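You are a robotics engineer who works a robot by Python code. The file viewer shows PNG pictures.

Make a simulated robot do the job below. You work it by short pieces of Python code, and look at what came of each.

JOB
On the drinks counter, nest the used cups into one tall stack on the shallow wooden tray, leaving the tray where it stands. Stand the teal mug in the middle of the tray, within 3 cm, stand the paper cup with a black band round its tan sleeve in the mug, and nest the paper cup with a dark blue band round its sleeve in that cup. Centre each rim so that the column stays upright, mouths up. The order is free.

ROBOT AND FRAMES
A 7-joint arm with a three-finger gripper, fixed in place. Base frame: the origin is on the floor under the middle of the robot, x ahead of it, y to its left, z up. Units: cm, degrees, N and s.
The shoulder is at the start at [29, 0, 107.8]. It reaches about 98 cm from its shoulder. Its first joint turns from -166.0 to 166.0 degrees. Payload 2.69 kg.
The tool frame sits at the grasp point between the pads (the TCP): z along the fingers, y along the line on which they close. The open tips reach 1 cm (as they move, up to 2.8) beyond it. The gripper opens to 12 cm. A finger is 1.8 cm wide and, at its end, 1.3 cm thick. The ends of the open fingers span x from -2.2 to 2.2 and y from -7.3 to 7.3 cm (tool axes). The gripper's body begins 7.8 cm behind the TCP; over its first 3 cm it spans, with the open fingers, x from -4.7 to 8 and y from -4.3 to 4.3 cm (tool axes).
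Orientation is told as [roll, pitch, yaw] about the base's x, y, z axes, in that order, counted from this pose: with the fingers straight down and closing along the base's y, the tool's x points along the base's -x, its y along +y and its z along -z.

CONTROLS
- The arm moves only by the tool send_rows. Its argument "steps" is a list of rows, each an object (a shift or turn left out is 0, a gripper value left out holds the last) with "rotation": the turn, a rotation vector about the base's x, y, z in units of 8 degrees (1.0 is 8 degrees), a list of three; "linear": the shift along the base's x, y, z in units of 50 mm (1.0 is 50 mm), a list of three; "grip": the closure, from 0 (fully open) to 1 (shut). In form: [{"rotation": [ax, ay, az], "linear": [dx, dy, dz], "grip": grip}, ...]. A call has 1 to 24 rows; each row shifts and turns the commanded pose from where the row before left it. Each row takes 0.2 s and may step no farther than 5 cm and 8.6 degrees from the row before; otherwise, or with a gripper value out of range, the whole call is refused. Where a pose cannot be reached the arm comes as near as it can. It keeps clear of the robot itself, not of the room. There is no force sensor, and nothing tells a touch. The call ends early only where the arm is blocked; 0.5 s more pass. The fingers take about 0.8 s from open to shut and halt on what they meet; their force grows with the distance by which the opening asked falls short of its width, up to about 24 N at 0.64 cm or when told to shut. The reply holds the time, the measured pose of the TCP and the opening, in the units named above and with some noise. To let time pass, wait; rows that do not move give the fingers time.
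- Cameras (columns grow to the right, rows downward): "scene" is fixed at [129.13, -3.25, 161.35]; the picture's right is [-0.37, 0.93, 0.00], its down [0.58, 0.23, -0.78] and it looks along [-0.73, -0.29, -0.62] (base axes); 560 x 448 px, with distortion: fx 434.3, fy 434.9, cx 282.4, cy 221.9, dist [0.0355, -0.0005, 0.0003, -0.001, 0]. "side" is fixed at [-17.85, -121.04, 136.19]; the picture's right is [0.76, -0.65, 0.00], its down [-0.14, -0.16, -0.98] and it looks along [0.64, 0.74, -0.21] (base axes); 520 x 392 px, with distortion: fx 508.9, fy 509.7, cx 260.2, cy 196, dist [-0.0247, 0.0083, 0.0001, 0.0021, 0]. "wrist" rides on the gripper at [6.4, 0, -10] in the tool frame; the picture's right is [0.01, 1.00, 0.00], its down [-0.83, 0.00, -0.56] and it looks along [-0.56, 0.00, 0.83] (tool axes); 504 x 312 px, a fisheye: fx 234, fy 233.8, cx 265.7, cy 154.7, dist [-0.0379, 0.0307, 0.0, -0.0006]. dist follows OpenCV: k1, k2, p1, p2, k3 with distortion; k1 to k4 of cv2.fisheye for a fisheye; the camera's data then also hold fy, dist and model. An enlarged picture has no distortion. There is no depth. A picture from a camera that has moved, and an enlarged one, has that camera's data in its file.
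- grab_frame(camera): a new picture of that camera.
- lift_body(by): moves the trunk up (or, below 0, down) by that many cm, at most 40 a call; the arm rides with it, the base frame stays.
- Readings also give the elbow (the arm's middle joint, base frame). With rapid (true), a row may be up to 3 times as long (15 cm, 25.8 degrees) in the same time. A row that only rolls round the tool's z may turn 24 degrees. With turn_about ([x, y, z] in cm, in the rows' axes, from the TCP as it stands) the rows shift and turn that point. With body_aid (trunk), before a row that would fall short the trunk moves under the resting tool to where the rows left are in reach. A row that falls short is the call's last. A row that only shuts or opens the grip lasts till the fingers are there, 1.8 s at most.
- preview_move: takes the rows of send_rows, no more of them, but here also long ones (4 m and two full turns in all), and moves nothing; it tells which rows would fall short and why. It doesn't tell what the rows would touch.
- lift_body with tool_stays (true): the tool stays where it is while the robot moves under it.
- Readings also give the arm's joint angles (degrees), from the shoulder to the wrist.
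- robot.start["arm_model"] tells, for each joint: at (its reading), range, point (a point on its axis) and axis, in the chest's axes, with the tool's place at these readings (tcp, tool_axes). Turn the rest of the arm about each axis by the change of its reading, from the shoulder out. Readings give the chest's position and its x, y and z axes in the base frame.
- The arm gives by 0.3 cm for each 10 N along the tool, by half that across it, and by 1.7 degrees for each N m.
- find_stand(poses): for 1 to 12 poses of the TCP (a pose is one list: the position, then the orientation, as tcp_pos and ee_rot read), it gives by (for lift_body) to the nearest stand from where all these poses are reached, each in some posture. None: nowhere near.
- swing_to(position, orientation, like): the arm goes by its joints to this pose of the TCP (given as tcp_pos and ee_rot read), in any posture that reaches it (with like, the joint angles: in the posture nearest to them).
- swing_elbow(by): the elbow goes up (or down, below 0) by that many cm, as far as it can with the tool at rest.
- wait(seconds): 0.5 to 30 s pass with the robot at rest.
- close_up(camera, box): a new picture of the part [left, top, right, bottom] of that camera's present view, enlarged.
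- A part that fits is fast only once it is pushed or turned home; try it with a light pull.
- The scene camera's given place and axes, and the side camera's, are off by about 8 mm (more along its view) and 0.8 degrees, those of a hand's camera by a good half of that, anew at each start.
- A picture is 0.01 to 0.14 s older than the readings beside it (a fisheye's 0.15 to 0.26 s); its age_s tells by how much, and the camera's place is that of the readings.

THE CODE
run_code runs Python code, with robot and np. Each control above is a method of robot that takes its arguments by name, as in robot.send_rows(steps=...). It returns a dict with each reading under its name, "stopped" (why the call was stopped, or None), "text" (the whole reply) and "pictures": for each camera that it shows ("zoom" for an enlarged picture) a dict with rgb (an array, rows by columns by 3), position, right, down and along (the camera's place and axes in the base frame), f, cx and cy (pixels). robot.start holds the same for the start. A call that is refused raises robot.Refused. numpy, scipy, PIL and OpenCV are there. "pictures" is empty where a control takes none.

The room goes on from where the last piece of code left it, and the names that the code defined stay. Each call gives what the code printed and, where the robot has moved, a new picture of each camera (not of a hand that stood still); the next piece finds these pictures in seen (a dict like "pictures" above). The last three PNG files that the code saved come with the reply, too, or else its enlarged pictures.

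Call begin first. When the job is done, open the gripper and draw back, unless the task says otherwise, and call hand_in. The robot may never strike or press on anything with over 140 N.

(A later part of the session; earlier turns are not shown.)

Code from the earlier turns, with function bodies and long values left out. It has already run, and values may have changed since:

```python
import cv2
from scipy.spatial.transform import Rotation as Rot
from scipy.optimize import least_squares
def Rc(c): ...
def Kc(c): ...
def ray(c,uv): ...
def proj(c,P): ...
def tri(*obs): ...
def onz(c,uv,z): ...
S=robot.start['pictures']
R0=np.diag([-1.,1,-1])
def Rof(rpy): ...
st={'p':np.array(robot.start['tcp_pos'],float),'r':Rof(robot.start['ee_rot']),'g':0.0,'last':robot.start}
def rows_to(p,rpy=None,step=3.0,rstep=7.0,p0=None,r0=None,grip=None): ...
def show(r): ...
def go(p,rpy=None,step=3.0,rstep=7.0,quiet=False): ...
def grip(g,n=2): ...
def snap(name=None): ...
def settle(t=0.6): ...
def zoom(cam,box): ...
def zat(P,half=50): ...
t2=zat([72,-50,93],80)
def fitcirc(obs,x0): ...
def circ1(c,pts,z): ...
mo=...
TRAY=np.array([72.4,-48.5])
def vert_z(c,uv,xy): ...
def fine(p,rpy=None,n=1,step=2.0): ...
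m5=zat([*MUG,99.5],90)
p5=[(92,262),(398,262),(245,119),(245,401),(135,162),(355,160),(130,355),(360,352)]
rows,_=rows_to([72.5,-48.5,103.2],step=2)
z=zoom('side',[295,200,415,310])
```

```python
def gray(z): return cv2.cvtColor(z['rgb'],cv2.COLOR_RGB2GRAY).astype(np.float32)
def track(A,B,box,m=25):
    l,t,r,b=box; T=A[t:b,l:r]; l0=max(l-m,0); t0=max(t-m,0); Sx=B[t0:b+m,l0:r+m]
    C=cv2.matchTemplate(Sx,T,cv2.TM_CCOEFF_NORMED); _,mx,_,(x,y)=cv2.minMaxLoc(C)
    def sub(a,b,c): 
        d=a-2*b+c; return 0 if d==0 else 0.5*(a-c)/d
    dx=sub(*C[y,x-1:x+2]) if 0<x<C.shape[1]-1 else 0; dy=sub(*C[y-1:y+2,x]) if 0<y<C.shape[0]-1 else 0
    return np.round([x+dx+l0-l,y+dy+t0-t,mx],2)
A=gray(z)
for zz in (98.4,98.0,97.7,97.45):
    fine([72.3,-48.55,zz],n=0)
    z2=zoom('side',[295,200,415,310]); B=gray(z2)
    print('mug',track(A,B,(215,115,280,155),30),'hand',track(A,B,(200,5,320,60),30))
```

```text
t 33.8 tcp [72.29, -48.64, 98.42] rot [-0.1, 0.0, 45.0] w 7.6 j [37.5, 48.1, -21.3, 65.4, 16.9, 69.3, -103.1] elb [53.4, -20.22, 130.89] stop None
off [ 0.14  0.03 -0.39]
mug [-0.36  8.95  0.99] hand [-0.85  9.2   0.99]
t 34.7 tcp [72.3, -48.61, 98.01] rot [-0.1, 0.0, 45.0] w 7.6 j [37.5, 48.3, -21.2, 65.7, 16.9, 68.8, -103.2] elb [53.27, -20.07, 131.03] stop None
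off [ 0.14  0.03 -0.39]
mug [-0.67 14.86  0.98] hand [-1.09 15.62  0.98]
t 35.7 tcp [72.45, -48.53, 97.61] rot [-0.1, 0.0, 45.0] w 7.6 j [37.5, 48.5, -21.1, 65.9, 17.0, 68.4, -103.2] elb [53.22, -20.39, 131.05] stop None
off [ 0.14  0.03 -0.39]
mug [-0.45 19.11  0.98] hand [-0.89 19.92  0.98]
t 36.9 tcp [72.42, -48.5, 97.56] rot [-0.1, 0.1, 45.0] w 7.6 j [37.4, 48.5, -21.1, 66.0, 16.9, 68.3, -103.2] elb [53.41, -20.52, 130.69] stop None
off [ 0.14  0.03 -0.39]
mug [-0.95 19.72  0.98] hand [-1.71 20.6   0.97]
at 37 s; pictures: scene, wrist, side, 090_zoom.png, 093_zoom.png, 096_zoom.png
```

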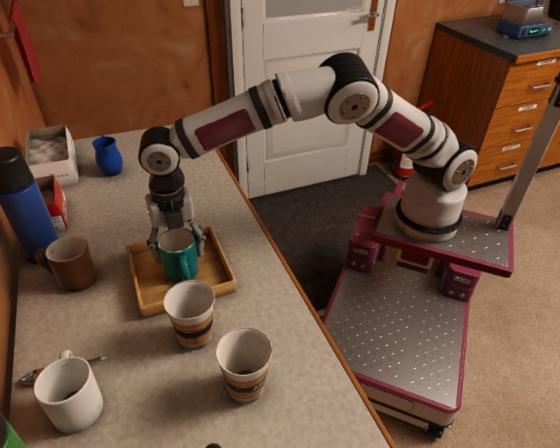

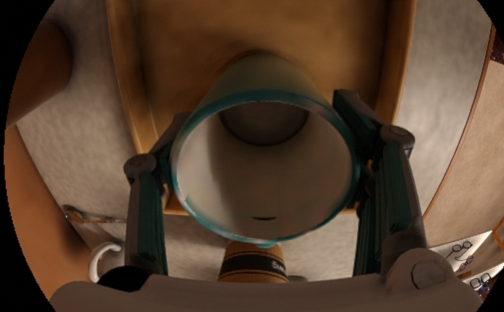

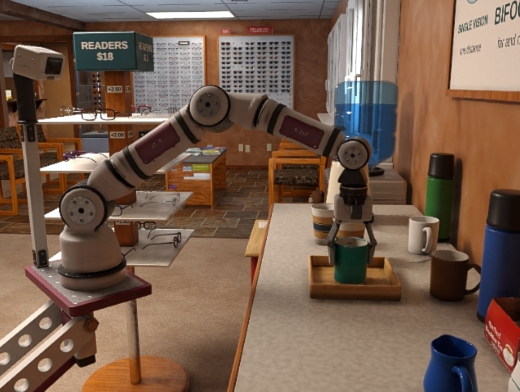

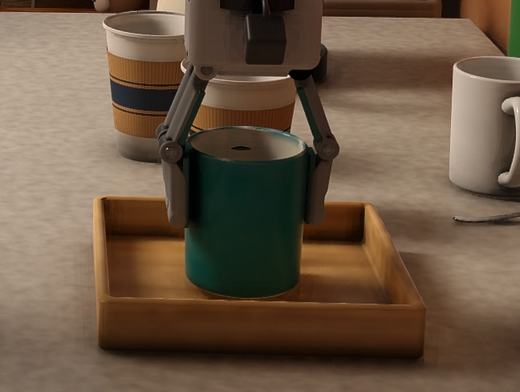

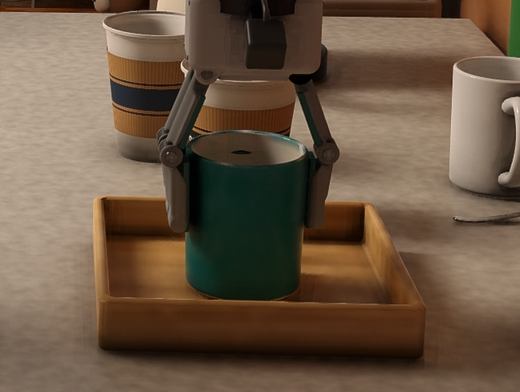

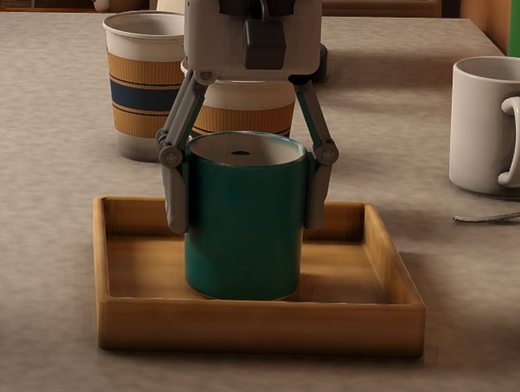

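```python
grip(0.3,2); grip(0.0,3)
fine([72.3,-48.55,104],n=0,step=1.5)
m6=zat([*TRAY,100.2],90)
go([62,-42,110],[0,0,20],step=2.5)
go([66,-36,114],[0,-20,-25],step=2.5); settle()
m7=zat([*TRAY,100.2],55)
k1=zat([86,-36.5,98],55)
```

```text
t 37.6 tcp [72.29, -48.45, 97.4] rot [0.0, 0.1, 45.0] w 8.37 j [37.4, 48.6, -21.1, 66.1, 16.9, 68.1, -103.2] elb [53.39, -20.52, 130.79] stop None
t 39.0 tcp [72.39, -48.61, 97.33] rot [0.1, 0.1, 45.0] w 11.95 j [37.4, 48.7, -21.1, 66.0, 16.9, 68.2, -103.1] elb [53.74, -20.52, 130.8] stop None
t 41.0 tcp [72.52, -48.61, 103.89] rot [0.1, 0.1, 45.0] w 11.95 j [38.0, 46.0, -21.2, 59.9, 15.4, 76.6, -101.7] elb [52.98, -19.95, 132.13] stop None
off [ 0.14  0.03 -0.39]
t 42.6 tcp [62.02, -41.94, 110.2] rot [-0.1, 0.2, 20.1] w 11.95 j [31.4, 25.4, -28.9, 86.3, 12.5, 71.4, -82.1] elb [44.95, -11.93, 141.24] stop None
t 44.6 tcp [65.85, -35.81, 114.34] rot [0.1, -19.9, -25.5] w 11.95 j [15.9, 11.2, -36.6, 102.3, 19.4, 52.0, -35.5] elb [38.54, -5.43, 145.86] stop None
t 45.2 tcp [65.84, -35.8, 114.34] rot [0.1, -19.8, -25.2] w 11.96 j [16.0, 11.2, -36.6, 102.3, 19.5, 52.1, -35.7] elb [38.54, -5.43, 145.86] stop None
at 45 s; pictures: scene, wrist, side, 103_zoom.png, 108_zoom.png, 110_zoom.png
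```

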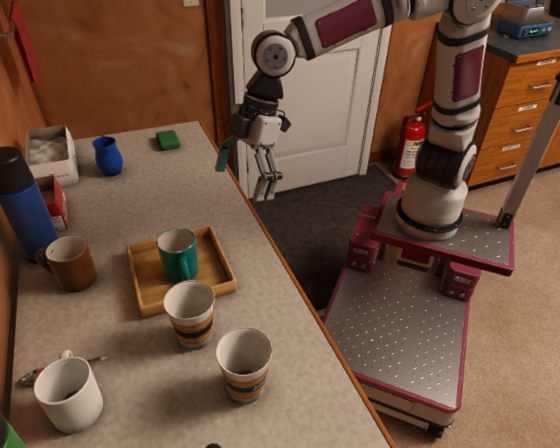

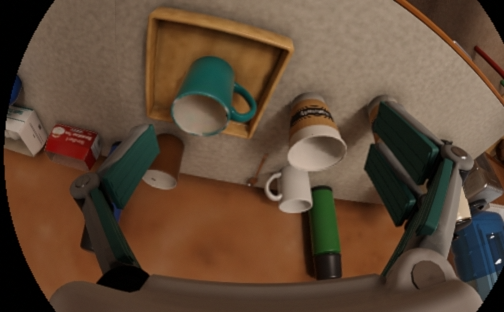

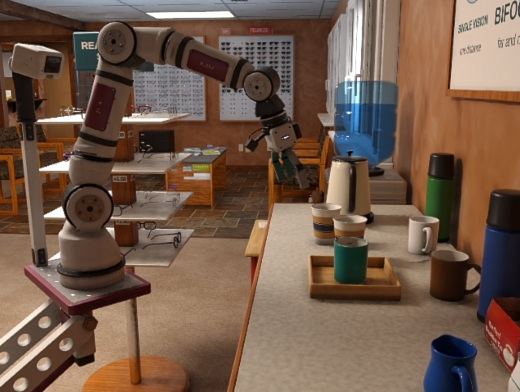

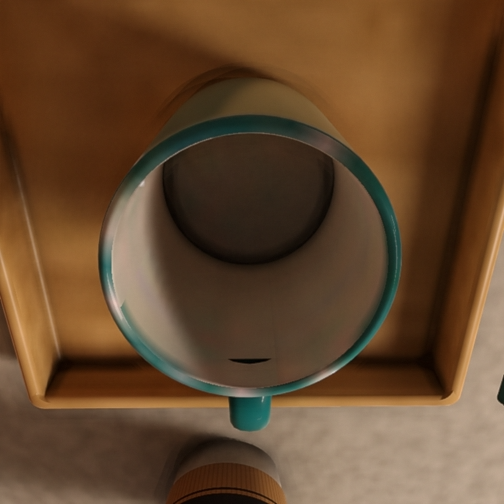

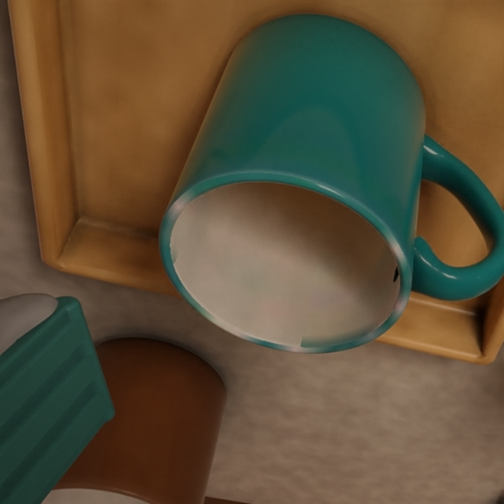

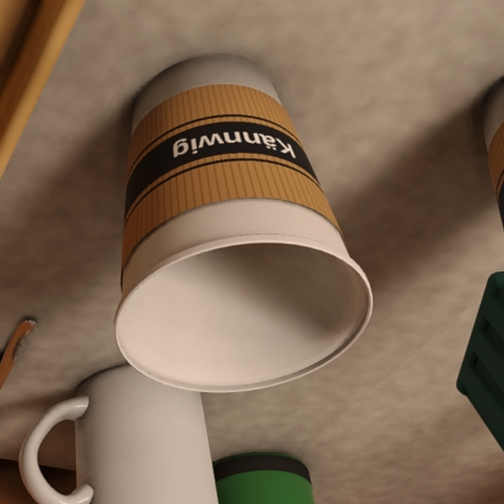

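```python
print('kettle base',onz(S['side'],(350,222),90.5),onz(S['wrist'],(263,246),92))
print('kettle handle',onz(S['scene'],(214,446),108))
print(fitcirc([(m6,[(99,260),(401,260),(250,115),(250,397),(140,160),(360,155),(135,350),(365,350)]),(m7,[(160,248),(265,170),(414,270),(310,353),(200,315),(370,203)])],[72,-48,100,4]))
rows,_=rows_to([84,-31,115],[0,-20,-25]); print(robot.preview_move(steps=rows)['text'])
go([84,-31,115],[0,-20,-25],step=2.5); settle()
k2=zat([86,-36.5,99],60)
b1=zat([92,-23,99],60)
```

```text
kettle base [114.8 -14.2  90.5] [113.76  -9.92  92.  ]
kettle handle [109.66 -19.65 108.  ]
fit [ 72.56 -48.42  99.9    4.18] rms 0.062
[ 72.56 -48.42  99.9    4.18]
every row is in reach
t 47.5 tcp [83.96, -30.7, 115.49] rot [0.1, -19.8, -25.2] w 11.99 j [9.3, 27.7, -31.5, 77.6, 20.5, 59.6, -17.7] elb [49.58, -5.49, 140.84] stop None
t 48.1 tcp [83.92, -30.88, 115.4] rot [0.1, -19.8, -25.2] w 11.99 j [9.4, 27.8, -31.5, 77.4, 20.6, 59.7, -17.8] elb [49.62, -5.57, 140.96] stop None
at 48 s; pictures: scene, wrist, side, 116_zoom.png, 118_zoom.png
```

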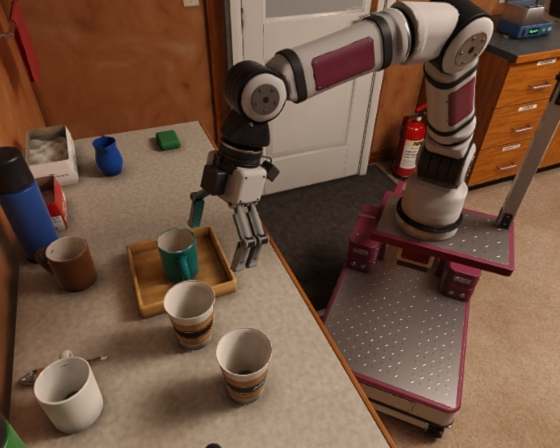

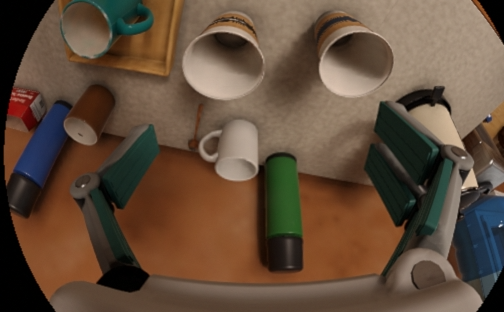

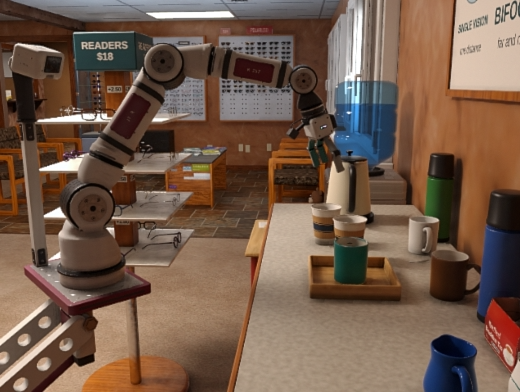

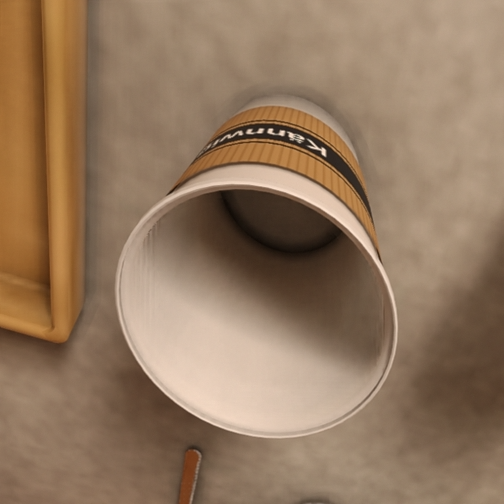

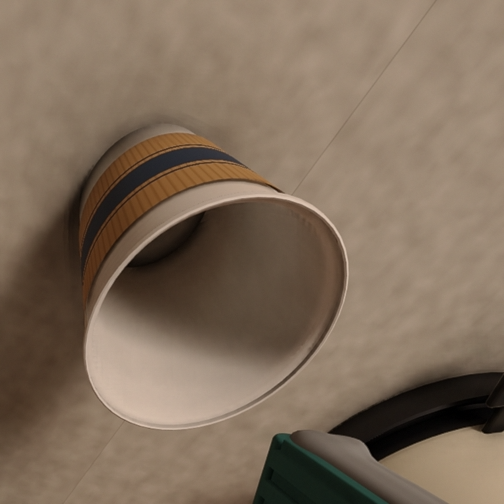

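```python
ko=[(k1,[(115,328),(265,235),(373,298),(228,392),(165,258),(345,255),(150,377),(330,358)]),
    (k2,[(115,288),(230,184),(398,328),(275,438),(160,200),(340,225),(165,390),(365,402)])]
xk=fitcirc(ko,[86,-36,101,4.5])
for c,p in ko: print(circ1(c,p,xk[2]))
go([78,-20,111],[0,-20,-15],step=2.5); settle()
b2=zat([92,-23,98],60)
k3=zat([86,-36.5,98],60)
```

```text
fit [ 85.7  -36.71 101.08   4.57] rms 0.146
[ 85.67 -36.56   4.6 ]
[ 85.74 -36.89   4.54]
t 49.7 tcp [78.06, -19.75, 111.54] rot [-0.2, -20.3, -14.9] w 11.99 j [-3.1, 13.3, -31.0, 104.2, 14.8, 45.1, -19.8] elb [41.52, -1.06, 145.26] stop None
t 50.3 tcp [78.07, -19.78, 111.54] rot [-0.1, -20.2, -15.0] w 11.99 j [-3.0, 13.4, -31.0, 104.1, 15.0, 45.4, -19.9] elb [41.16, -1.44, 145.06] stop None
at 50 s; pictures: scene, wrist, side, 123_zoom.png, 125_zoom.png
```

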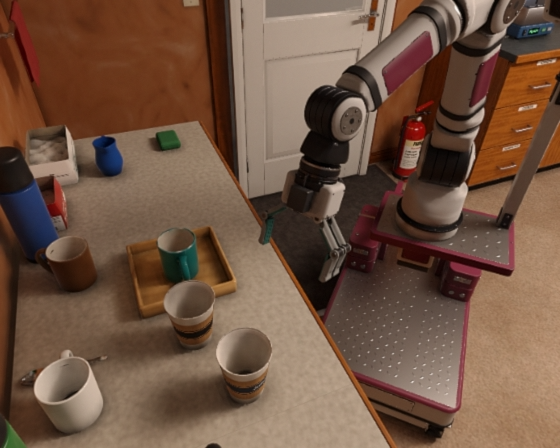

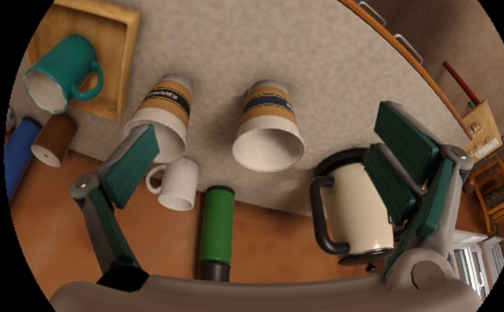

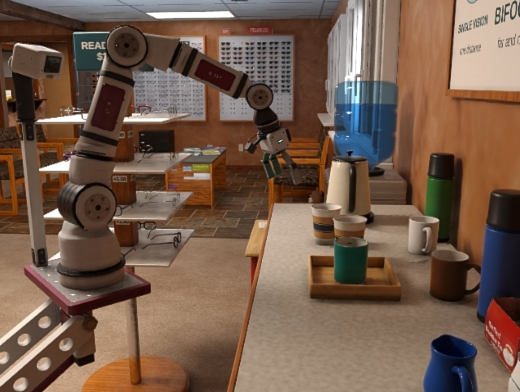

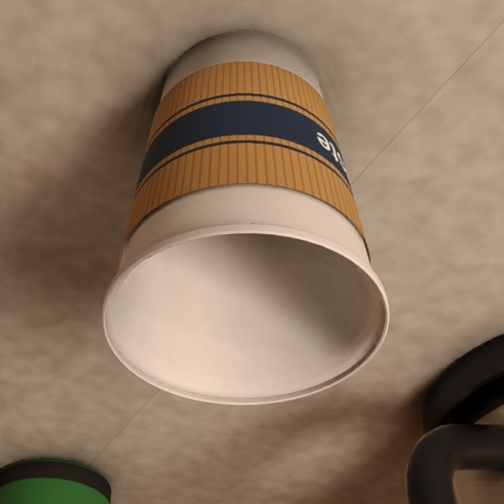

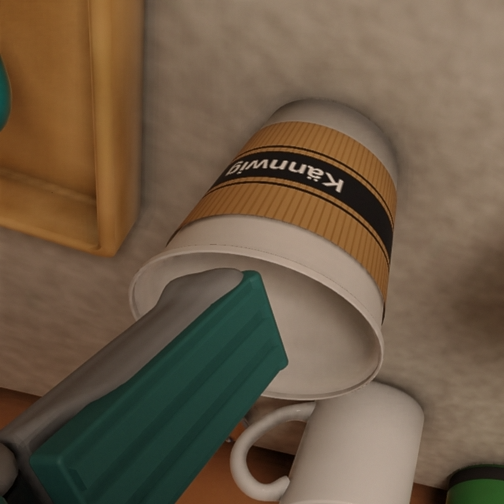

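```python
bo=[(b1,[(84,355),(275,192),(349,270),(168,430),(150,235),(320,212),(108,405),(290,378)]),
    (b2,[(103,316),(247,224),(389,316),(247,405),(150,246),(345,248),(150,382),(345,380)])]
xb=fitcirc(bo,[92,-23,101,4.5])
for c,p in bo: print(circ1(c,p,xb[2]))
ko.append((k3,[(129,292),(215,245),(383,355),(315,399),(320,280),(160,255)]))
xk=fitcirc(ko,[86,-36,101,4.5])
for c,p in ko: print(circ1(c,p,xk[2]))
print('foot',[np.round(np.linalg.norm(onz(b2,q,90)[:2]-xb[:2]),2) for q in [(245,29),(190,45),(300,48)]],[np.round(np.linalg.norm(onz(k1,q,90)[:2]-xk[:2]),2) for q in [(210,53),(160,72),(260,68)]])
# pads in tool frame
def toolcam(c,r):
    Rt=Rof(r['ee_rot']).as_matrix()@R0; d=dict(c)
    d['position']=(c['position']-np.array(r['tcp_pos']))@Rt
    for k in('right','down','along'): d[k]=c[k]@Rt
    return d
WC=toolcam(S['wrist'],robot.start); print(WC['position'])
def ony(c,uv,y):
    d=ray(c,uv); return c['position']+d*(y-c['position'][1])/d[1]
print('open',ony(WC,(152,124),-6),ony(WC,(159,151),-6),ony(WC,(380,101),6),ony(WC,(374,129),6),ony(WC,(370,145),6),ony(WC,(364,168),6))
print('mug',ony(WC,(334,89),3.85),ony(WC,(192,112),-3.85))
```

```text
fit [ 91.21 -23.   101.26   4.55] rms 0.089
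[ 91.23 -22.98   4.49]
[ 91.2  -23.02   4.61]
fit [ 85.54 -36.7  101.27   4.53] rms 0.16
[ 85.4  -36.52   4.56]
[ 85.65 -36.8    4.5 ]
[ 85.6  -36.93   4.59]
foot [np.float64(2.98), np.float64(3.07), np.float64(2.97)] [np.float64(3.06), np.float64(2.9), np.float64(3.1)]
[  6.58   0.09 -10.19]
open [ 1.59 -6.    0.22] [-0.16 -6.    0.25] [2.95 6.   0.28] [1.32 6.   0.25] [0.3  6.   0.25] [-1.28  6.    0.2 ]
mug [2.92 3.85 1.79] [ 1.82 -3.85  1.06]
at 50 s; pictures: none, as the robot has not moved
```

```python
def corr(c,q):
    d=dict(c); Rm=Rc(c)
    d['position']=c['position']+q[:3]@Rm
    Rn=Rot.from_rotvec(q[3:6],degrees=True).as_matrix().T@Rm
    d['right'],d['down'],d['along']=Rn
    return d
mo1=mo+[(m5,p5)]
mo2=[(m6,[(99,260),(401,260),(250,115),(250,397),(140,160),(360,155),(135,350),(365,350)]),(m7,[(160,248),(265,170),(414,270),(310,353),(200,315),(370,203)])]
WC0=dict(WC); WC0['position']=np.array([6.4,0,-10.])
def resid(x):
    q=x[:6]; o=list(q[:3]/0.4)+list(q[3:]/0.4)
    cs=[x[6:10],np.r_[x[10:12],x[8]+0.6,x[9]],x[12:16],np.r_[x[16:19],x[15]]]
    for ob,cx in zip((mo1,mo2,ko,bo),cs):
        for c,pts in ob:
            P=onz(corr(c,q),np.array(pts,float),cx[2]); o+=list((np.hypot(P[:,0]-cx[0],P[:,1]-cx[1])-cx[3])/0.25)
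    w=corr(WC0,q)
    L=[ony(w,u,-6) for u in[(152,124),(159,151)]]; Rr=[ony(w,u,6) for u in[(380,101),(374,129),(370,145),(364,168)]]
    o+= [np.mean(L,0)[0]/0.1,np.mean(Rr,0)[0]/0.1,(np.mean(L,0)[2]-0.9)/0.2,(np.mean(Rr,0)[2]-0.9)/0.2]
    return np.array(o)
x0=np.r_[np.zeros(6),45.2,-53.2,99.5,4.05,72.4,-48.5,85.6,-36.7,101.2,4.55,91.2,-23,101.2]
s=least_squares(resid,x0); Q=s.x[:6]; print(Q,s.x[6:10],s.x[10:12],s.x[12:16],s.x[16:],np.sqrt(np.mean(s.fun[6:-4]**2))*.25,s.fun[-4:])
for ob,zz in((mo1,s.x[8]),(mo2,s.x[8]+.6),(ko,s.x[14]),(bo,s.x[18])):
    print([circ1(corr(c,Q),p,zz) for c,p in ob])
w=corr(WC0,Q); print(w['position'],ony(w,(334,89),3.85))
```

```text
[0.07 0.24 0.65 0.07 0.08 0.36] [ 45.56 -52.98  99.54   3.98] [ 72.7  -48.17] [ 86.24 -36.84 100.98   4.56] [ 91.98 -23.09 100.96] 0.0902148536660313 [ 0.03  0.67 -0.1  -0.44]
[array([ 45.63, -53.  ,   3.95]), array([ 45.46, -53.01,   4.  ]), array([ 45.54, -52.89,   3.95]), array([ 45.58, -53.11,   3.93]), array([ 45.61, -52.92,   3.96])]
[array([ 72.69, -48.16,   4.  ]), array([ 72.74, -48.18,   4.05])]
[array([ 86.2 , -36.71,   4.58]), array([ 86.31, -36.93,   4.51]), array([ 86.21, -36.96,   4.58])]
[array([ 92.02, -23.08,   4.53]), array([ 91.95, -23.09,   4.63])]
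[ 5.84  0.07 -9.59] [2.2  3.85 2.31]
at 50 s; pictures: none, as the robot has not moved
```

```python
tc=np.array([onz(corr(t2,Q),q,93.5) for q in [(151,65),(492,146),(375,369),(105,320)]]); print(tc,tc.mean(0))
BK=np.array([86.24,-36.86,100.98]); BL=np.array([91.98,-23.09,100.96]); MG=np.array([72.68,-48.17,100.14])
def axes(rpy): return Rof(rpy).as_matrix()@R0
O1=[0,-20,-35]
G1=BK+0.3*axes(O1)[:,2]; print(G1)
st['off']=np.array([0.1,-0.15,-0.45])
go(G1+[0,0,9],O1,step=2.5)
fine(G1+[0,0,4.5],O1,n=1)
k4=zat(BK,100)
z=zoom('scene',[130,220,290,380])
```

```text
[[ 59.47 -48.54  93.5 ]
 [ 72.54 -35.35  93.5 ]
 [ 85.74 -48.38  93.5 ]
 [ 72.58 -61.61  93.5 ]] [ 72.58 -48.47  93.5 ]
[ 86.32 -36.92 100.7 ]
t 52.4 tcp [86.41, -36.75, 110.0] rot [-0.1, -19.8, -34.8] w 11.98 j [13.9, 37.9, -32.6, 70.8, 24.0, 57.2, -12.2] elb [54.5, -8.41, 136.76] stop None
t 54.9 tcp [86.37, -36.84, 105.33] rot [-0.1, -20.0, -34.7] w 12.02 j [13.2, 39.7, -32.5, 75.8, 26.4, 51.0, -14.5] elb [55.3, -8.07, 135.56] stop None
off [ 0.15  0.09 -0.31]
at 55 s; pictures: scene, wrist, side, 133_zoom.png, 134_zoom.png
```

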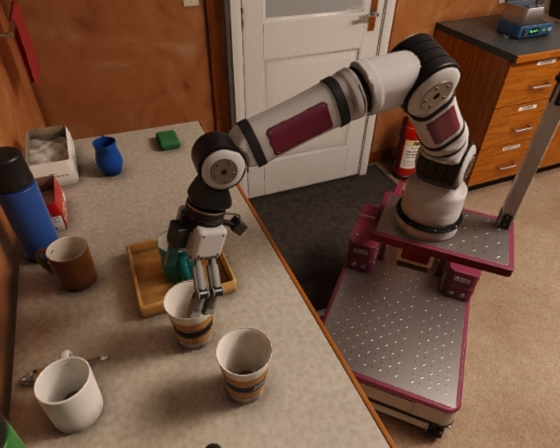

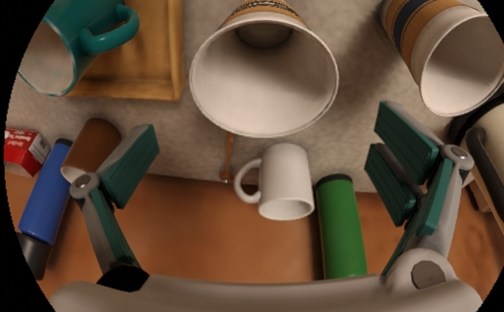

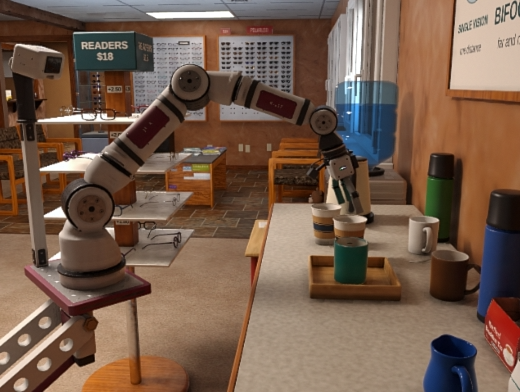

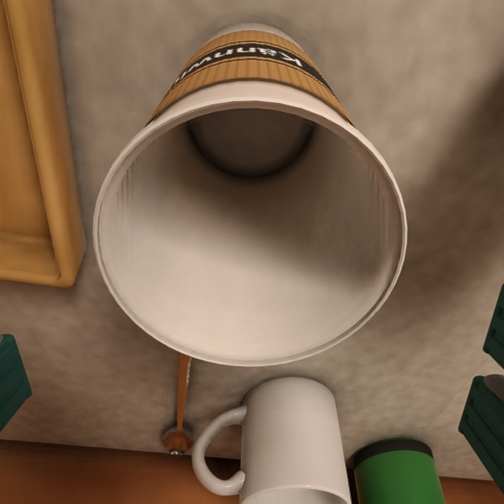

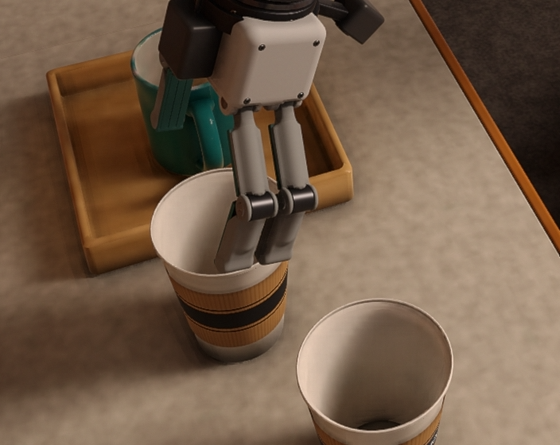

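```python
pk4=[(93,235),(250,101),(408,232),(250,366),(140,133),(360,132),(135,325),(365,325)]
print(circ1(corr(k4,Q),pk4,100.98))
fine(G1,n=1,step=1.2)
grip(0.17,2)
k5=zat(BK,150)
z=zoom('scene',[130,230,270,370])
```

```text
[ 86.14 -36.76   4.59]
t 56.7 tcp [86.32, -36.81, 100.73] rot [-0.1, -20.0, -34.6] w 11.99 j [13.9, 41.8, -30.6, 79.4, 27.8, 45.3, -16.1] elb [56.15, -8.81, 134.98] stop None
off [ 0.15  0.09 -0.31]
t 57.4 tcp [86.29, -36.79, 100.73] rot [-0.1, -19.8, -34.8] w 9.96 j [13.8, 41.8, -30.6, 79.4, 27.8, 45.3, -16.0] elb [56.44, -8.56, 135.08] stop None
at 57 s; pictures: scene, wrist, side, 140_zoom.png, 141_zoom.png
```

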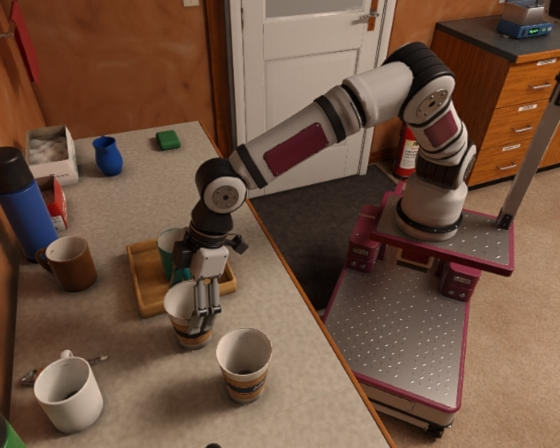

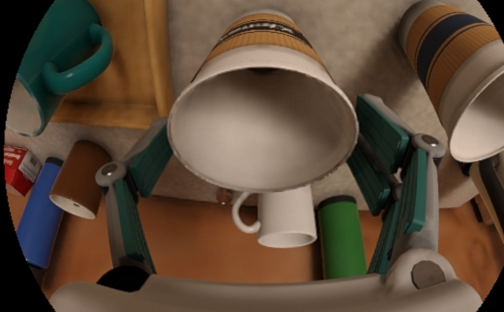

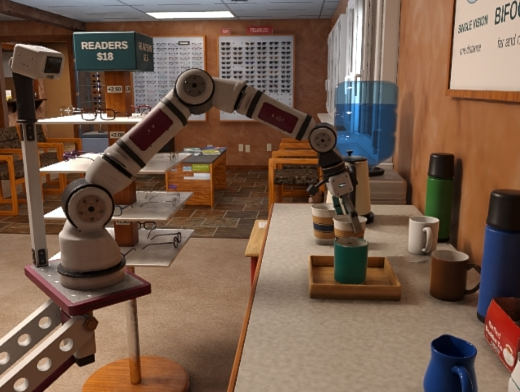

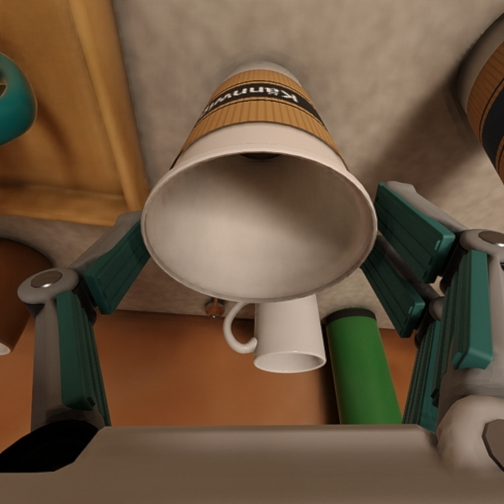

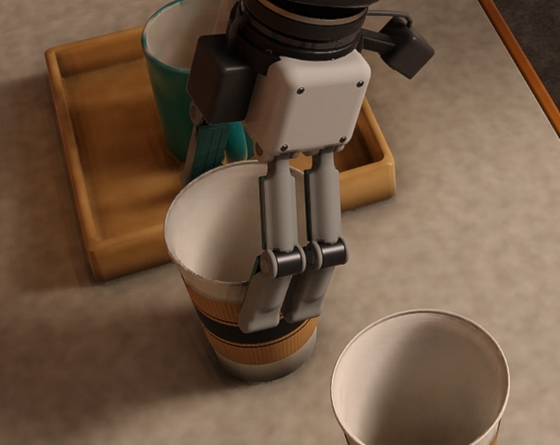

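```python
grip(1-9.35/12,3)
grip(1-8.88/12,4)
k6=zat(BK,150)
z=zoom('scene',[130,230,270,370])
```

```text
t 58.4 tcp [86.3, -36.86, 100.73] rot [-0.1, -19.8, -34.8] w 9.37 j [13.9, 41.8, -30.6, 79.2, 27.8, 45.5, -16.0] elb [56.29, -8.67, 134.6] stop None
t 59.6 tcp [86.26, -36.85, 100.73] rot [0.3, -20.1, -34.8] w 8.88 j [14.2, 41.6, -30.3, 79.6, 28.2, 45.1, -16.4] elb [56.07, -9.07, 135.0] stop None
at 60 s; pictures: scene, wrist, side, 146_zoom.png, 147_zoom.png
```

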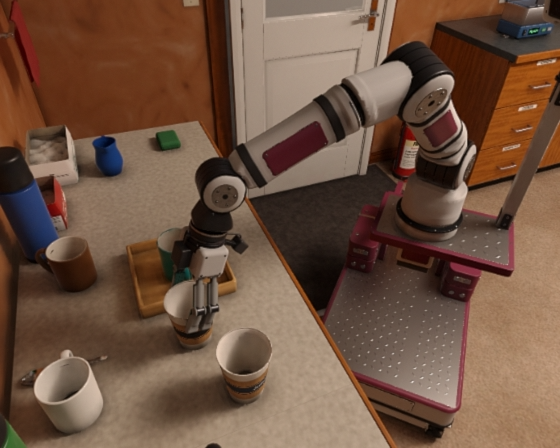

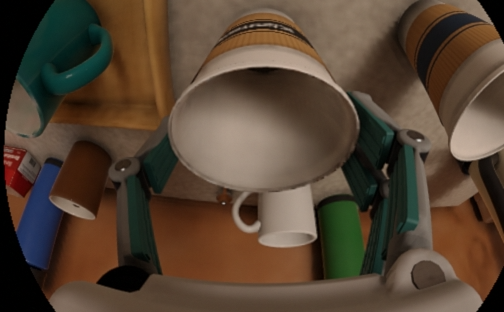

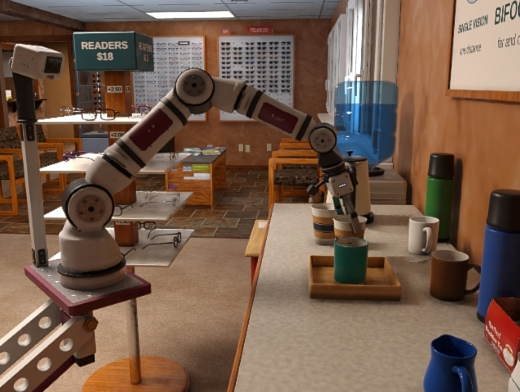

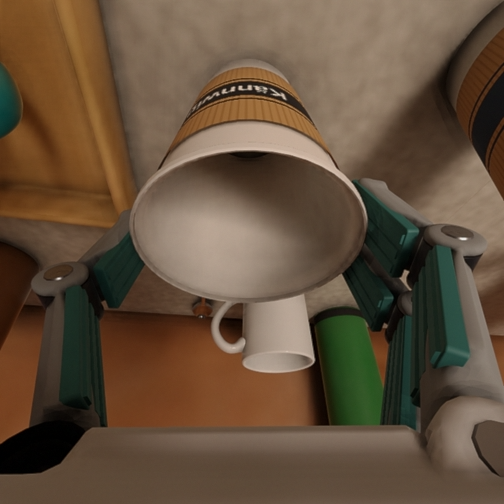

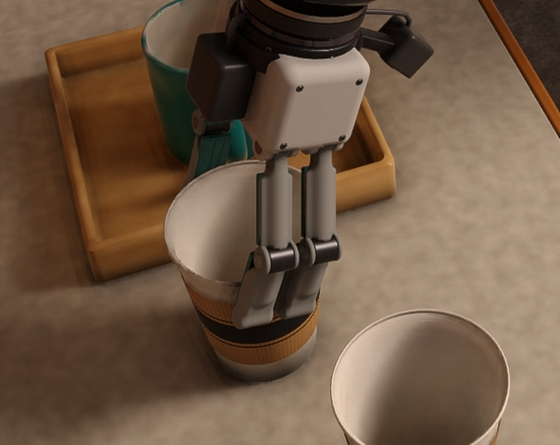

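```python
grip(1-8.56/12,4)
k6=zat(BK,150)
```

```text
t 61.2 tcp [86.27, -36.8, 100.89] rot [0.2, -19.7, -34.8] w 8.53 j [14.3, 41.7, -30.3, 79.5, 28.1, 45.5, -16.3] elb [56.18, -8.99, 134.9] stop None
at 61 s; pictures: scene, wrist, side, 151_zoom.png
```

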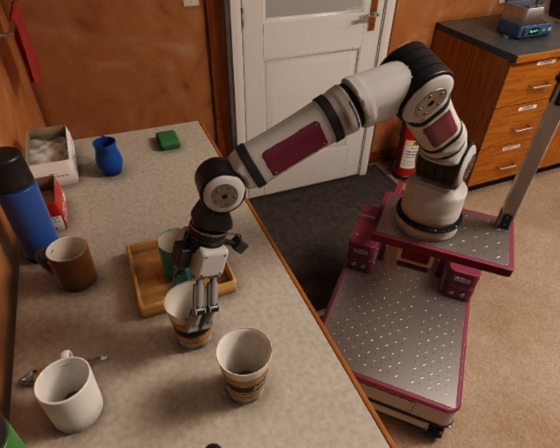

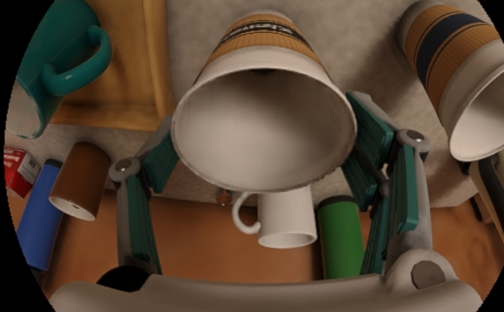

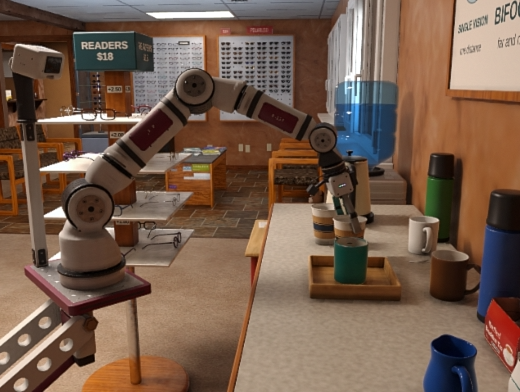

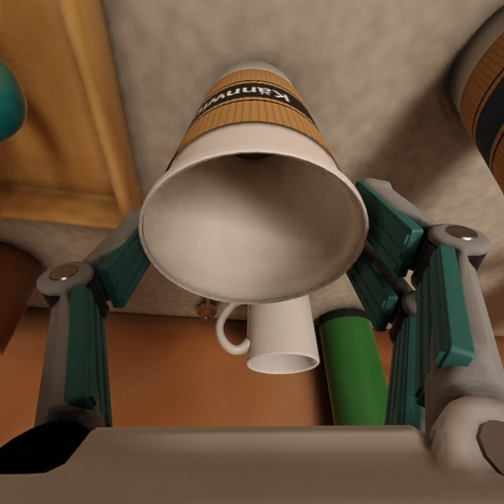

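```python
wA=snap()
fine(G1+[0,0,2.5],n=0,step=0.8)
wB=snap()
print(track(gray(wA),gray(wB),(215,25,315,80),20))
k7=zat(BK+[0,0,2.5],150)
z=zoom('scene',[130,230,270,370])
```

```text
t 63.1 tcp [86.43, -36.89, 103.25] rot [0.2, -19.7, -34.8] w 8.54 j [14.1, 40.5, -31.0, 77.3, 27.0, 48.6, -15.1] elb [55.77, -8.65, 135.42] stop None
off [ 0.15  0.09 -0.31]
[  0.91 -16.27   0.8 ]
at 63 s; pictures: scene, wrist, side, 158_zoom.png, 159_zoom.png
```

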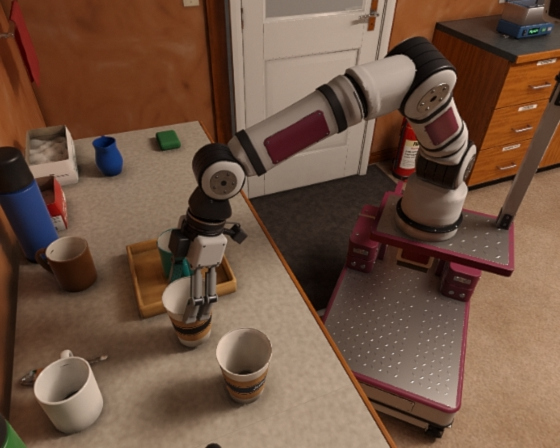

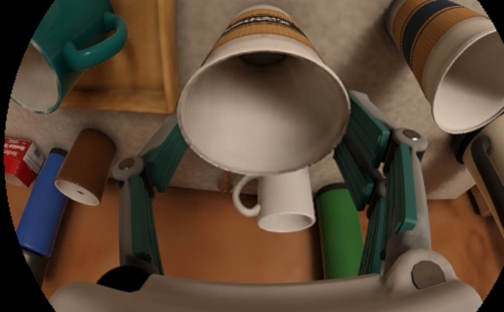

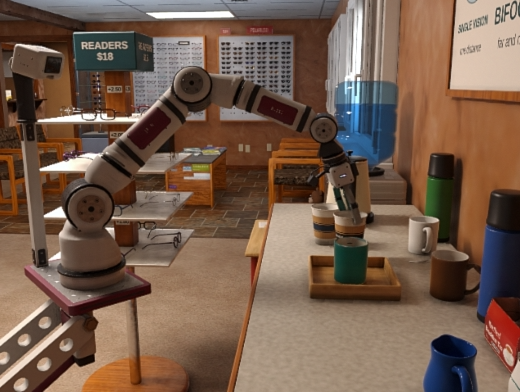

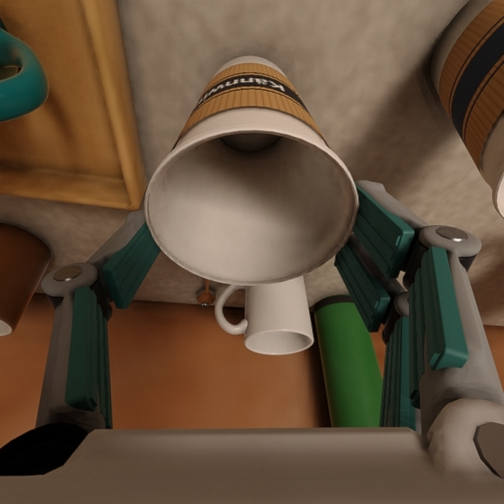

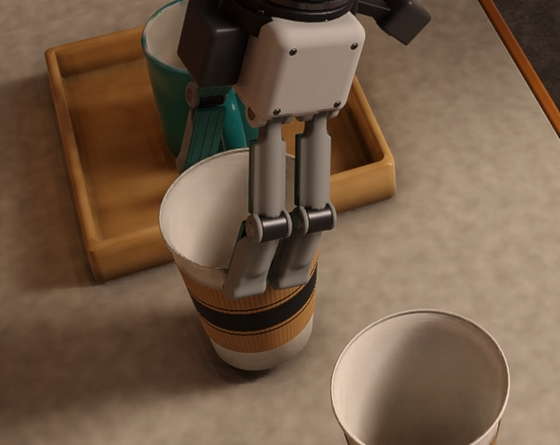

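```python
pk7=[(145,203),(250,130),(359,200),(252,283),(175,150),(328,150),(180,260),(325,258)]
print(fitcirc([(corr(k7,Q),pk7)],[86,-36,102,4.5]))
for zz in (101.5,102,102.5): print(zz,circ1(corr(k7,Q),pk7,zz))
fine(G1+[0,0,1.0],n=0,step=0.5)
grip(1-10/12,3)
fine(G1+[0,0,-0.3],n=0,step=0.7)
k8=zat(BK,150)
z=zoom('scene',[130,230,270,370])
```

```text
fit [ 79.06 -31.82 110.42   0.  ] rms 0.0
[ 79.06 -31.82 110.42   0.  ]
101.5 [ 86.81 -37.2    4.82]
102 [ 86.38 -36.9    4.55]
102.5 [ 85.94 -36.6    4.28]
t 64.8 tcp [86.42, -36.84, 101.78] rot [0.2, -19.7, -34.8] w 8.55 j [14.3, 41.3, -30.3, 78.3, 27.5, 46.7, -15.6] elb [56.03, -8.94, 135.18] stop None
off [ 0.15  0.09 -0.31]
t 65.8 tcp [86.41, -36.84, 101.76] rot [0.0, -20.2, -34.8] w 9.91 j [14.1, 41.2, -30.5, 78.8, 27.4, 46.1, -15.6] elb [55.88, -8.88, 135.12] stop None
t 67.0 tcp [86.52, -36.82, 100.53] rot [0.0, -20.2, -34.8] w 9.91 j [14.3, 41.9, -29.9, 79.5, 27.8, 44.6, -16.0] elb [56.23, -9.19, 134.62] stop None
off [ 0.15  0.09 -0.31]
at 67 s; pictures: scene, wrist, side, 167_zoom.png, 168_zoom.png
```

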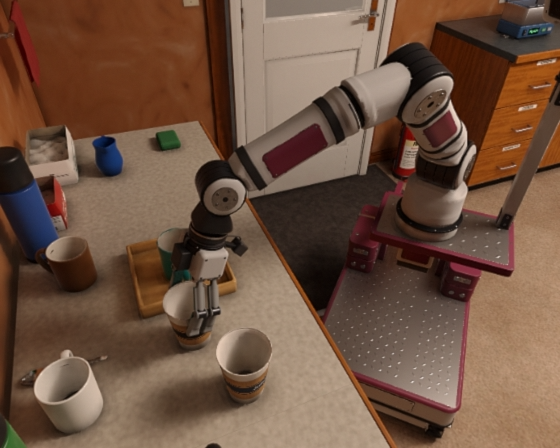

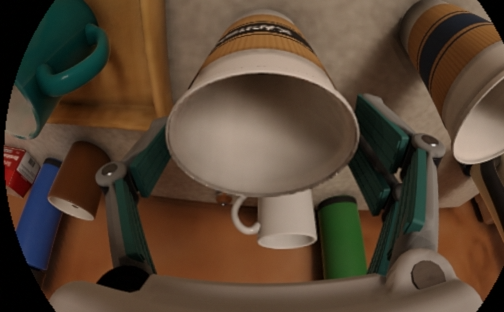

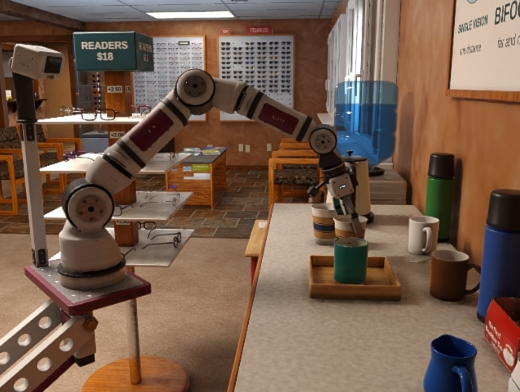

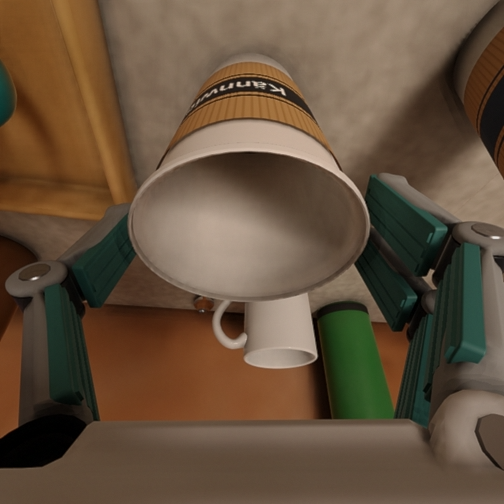

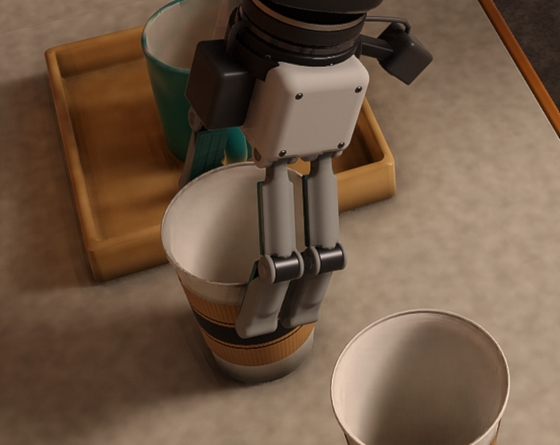

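```python
pk8=[(128,222),(250,144),(370,226),(250,302),(160,168),(338,170),(165,276),(335,277)]
print(circ1(corr(k8,Q),pk8,100.98))
fine(G1+[-0.05,-0.05,-0.6],n=0,step=0.7)
grip(1-9.0/12,3)
grip(1-8.2/12,4); settle(0.6)
k9=zat(BK,150)
z=zoom('scene',[150,260,240,350])
```

```text
[ 86.35 -36.98   4.65]
t 68.0 tcp [86.41, -36.87, 100.11] rot [0.0, -20.2, -34.8] w 9.91 j [14.4, 41.9, -29.7, 80.0, 27.9, 44.1, -16.3] elb [56.35, -8.88, 134.57] stop None
off [ 0.15  0.09 -0.31]
t 69.0 tcp [86.32, -36.81, 100.09] rot [0.0, -20.1, -34.8] w 8.95 j [14.5, 42.0, -29.7, 79.9, 27.9, 44.2, -16.3] elb [56.35, -8.88, 134.57] stop None
t 70.2 tcp [86.28, -36.8, 100.12] rot [0.0, -20.1, -34.8] w 8.26 j [14.5, 41.9, -29.7, 79.9, 27.9, 44.3, -16.3] elb [56.35, -8.88, 134.57] stop None
t 70.8 tcp [86.29, -36.8, 100.12] rot [0.0, -20.1, -34.8] w 8.26 j [14.5, 41.9, -29.8, 79.9, 27.8, 44.3, -16.3] elb [56.35, -8.88, 134.57] stop None
at 71 s; pictures: scene, wrist, side, 176_zoom.png, 177_zoom.png
```

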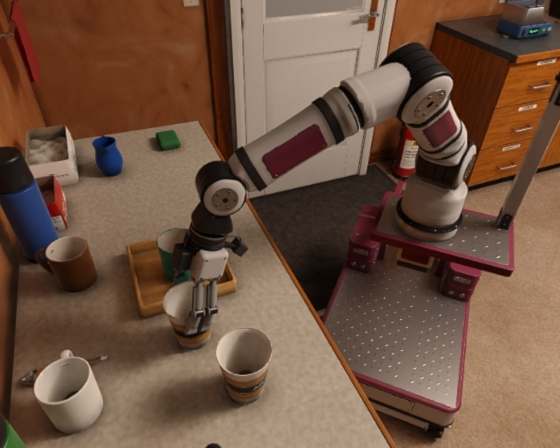

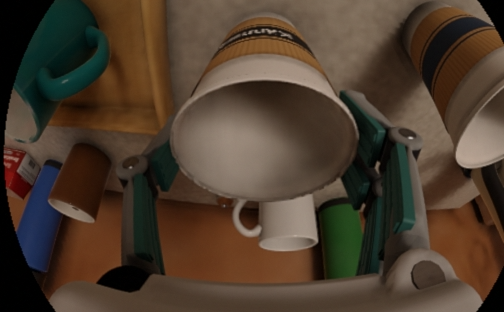

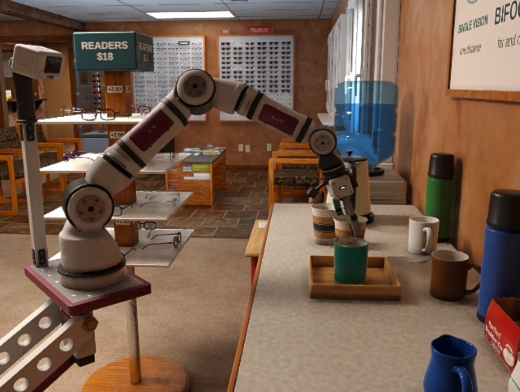

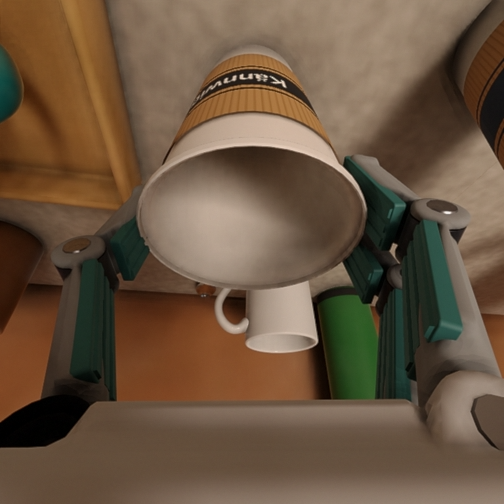

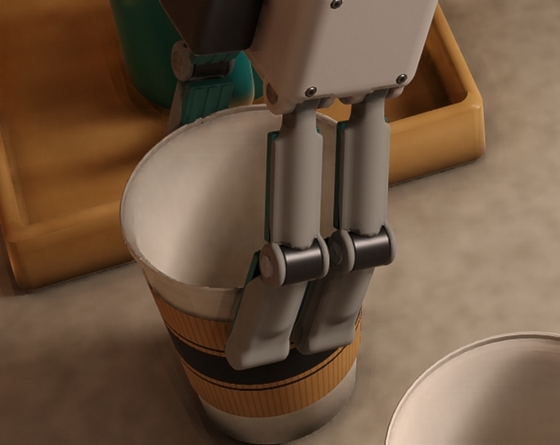

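```python
wA=snap()
G1b=G1+[-0.05,-0.05,-0.6]
fine(G1b+[0,0,2.0],n=0,step=0.7)
wB=snap(); print(track(gray(wA),gray(wB),(225,28,305,90),20))
settle(1.5)
wB=snap(); print(track(gray(wA),gray(wB),(225,28,305,90),20))
z=zoom('scene',[130,230,270,370])
```

```text
t 72.4 tcp [86.25, -36.83, 102.26] rot [-0.1, -20.1, -34.8] w 8.26 j [14.2, 40.8, -30.4, 78.6, 26.9, 46.7, -15.4] elb [56.24, -8.43, 135.31] stop None
off [ 0.15  0.09 -0.31]
[ 0.   -0.01  1.  ]
t 73.9 tcp [86.25, -36.83, 102.26] rot [-0.1, -20.1, -34.8] w 8.26 j [14.2, 40.8, -30.4, 78.6, 26.9, 46.6, -15.4] elb [56.24, -8.43, 135.31] stop None
[ 0.01 -0.01  1.  ]
at 74 s; pictures: scene, wrist, side, 185_zoom.png
```

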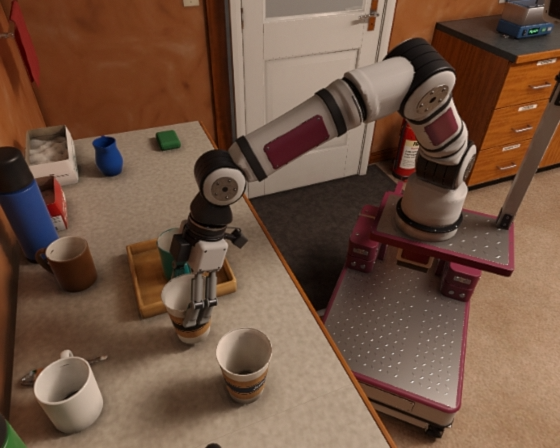

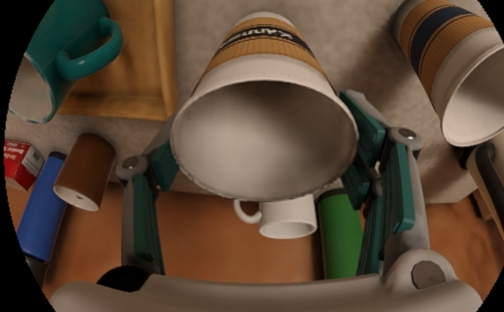

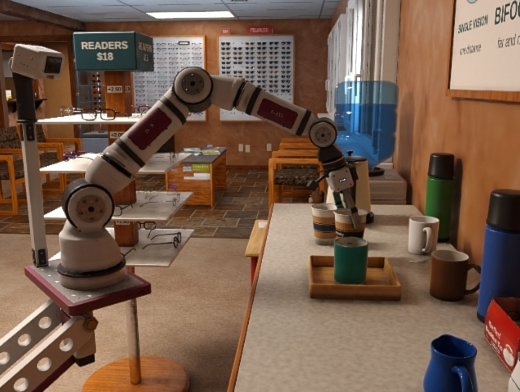

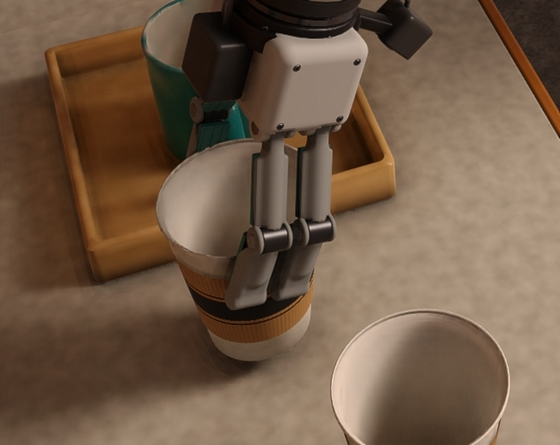

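```python
rows,_=rows_to(G1b+[0,0,12.6]); rows2,_=rows_to([MG[0],MG[1],112.5],p0=G1b+[0,0,12.6]); print(robot.preview_move(steps=rows+rows2)['text'])
fine(G1b+[0,0,12.6],n=0,step=1.5)
fine([MG[0]-0.03,MG[1]+0.08,112.3],n=1,step=1.5)
wB=snap(); print(track(gray(wA),gray(wB),(225,28,305,90),20))
zs1=zoom('scene',[120,170,240,290])
zd1=zoom('side',[295,170,405,290])
```

```text
every row is in reach
t 76.4 tcp [86.27, -36.83, 112.8] rot [0.0, -20.1, -34.8] w 8.26 j [13.5, 37.3, -34.3, 67.4, 24.3, 61.2, -11.9] elb [54.2, -8.48, 136.7] stop None
off [ 0.15  0.09 -0.31]
t 80.6 tcp [72.58, -48.16, 112.34] rot [0.0, -20.2, -34.8] w 8.26 j [29.7, 31.9, -32.1, 76.4, 27.3, 58.7, -31.0] elb [48.31, -13.26, 139.3] stop None
off [ 0.07 -0.08 -0.31]
[ 0.01 -0.01  0.99]
at 81 s; pictures: scene, wrist, side, 195_zoom.png, 196_zoom.png
```

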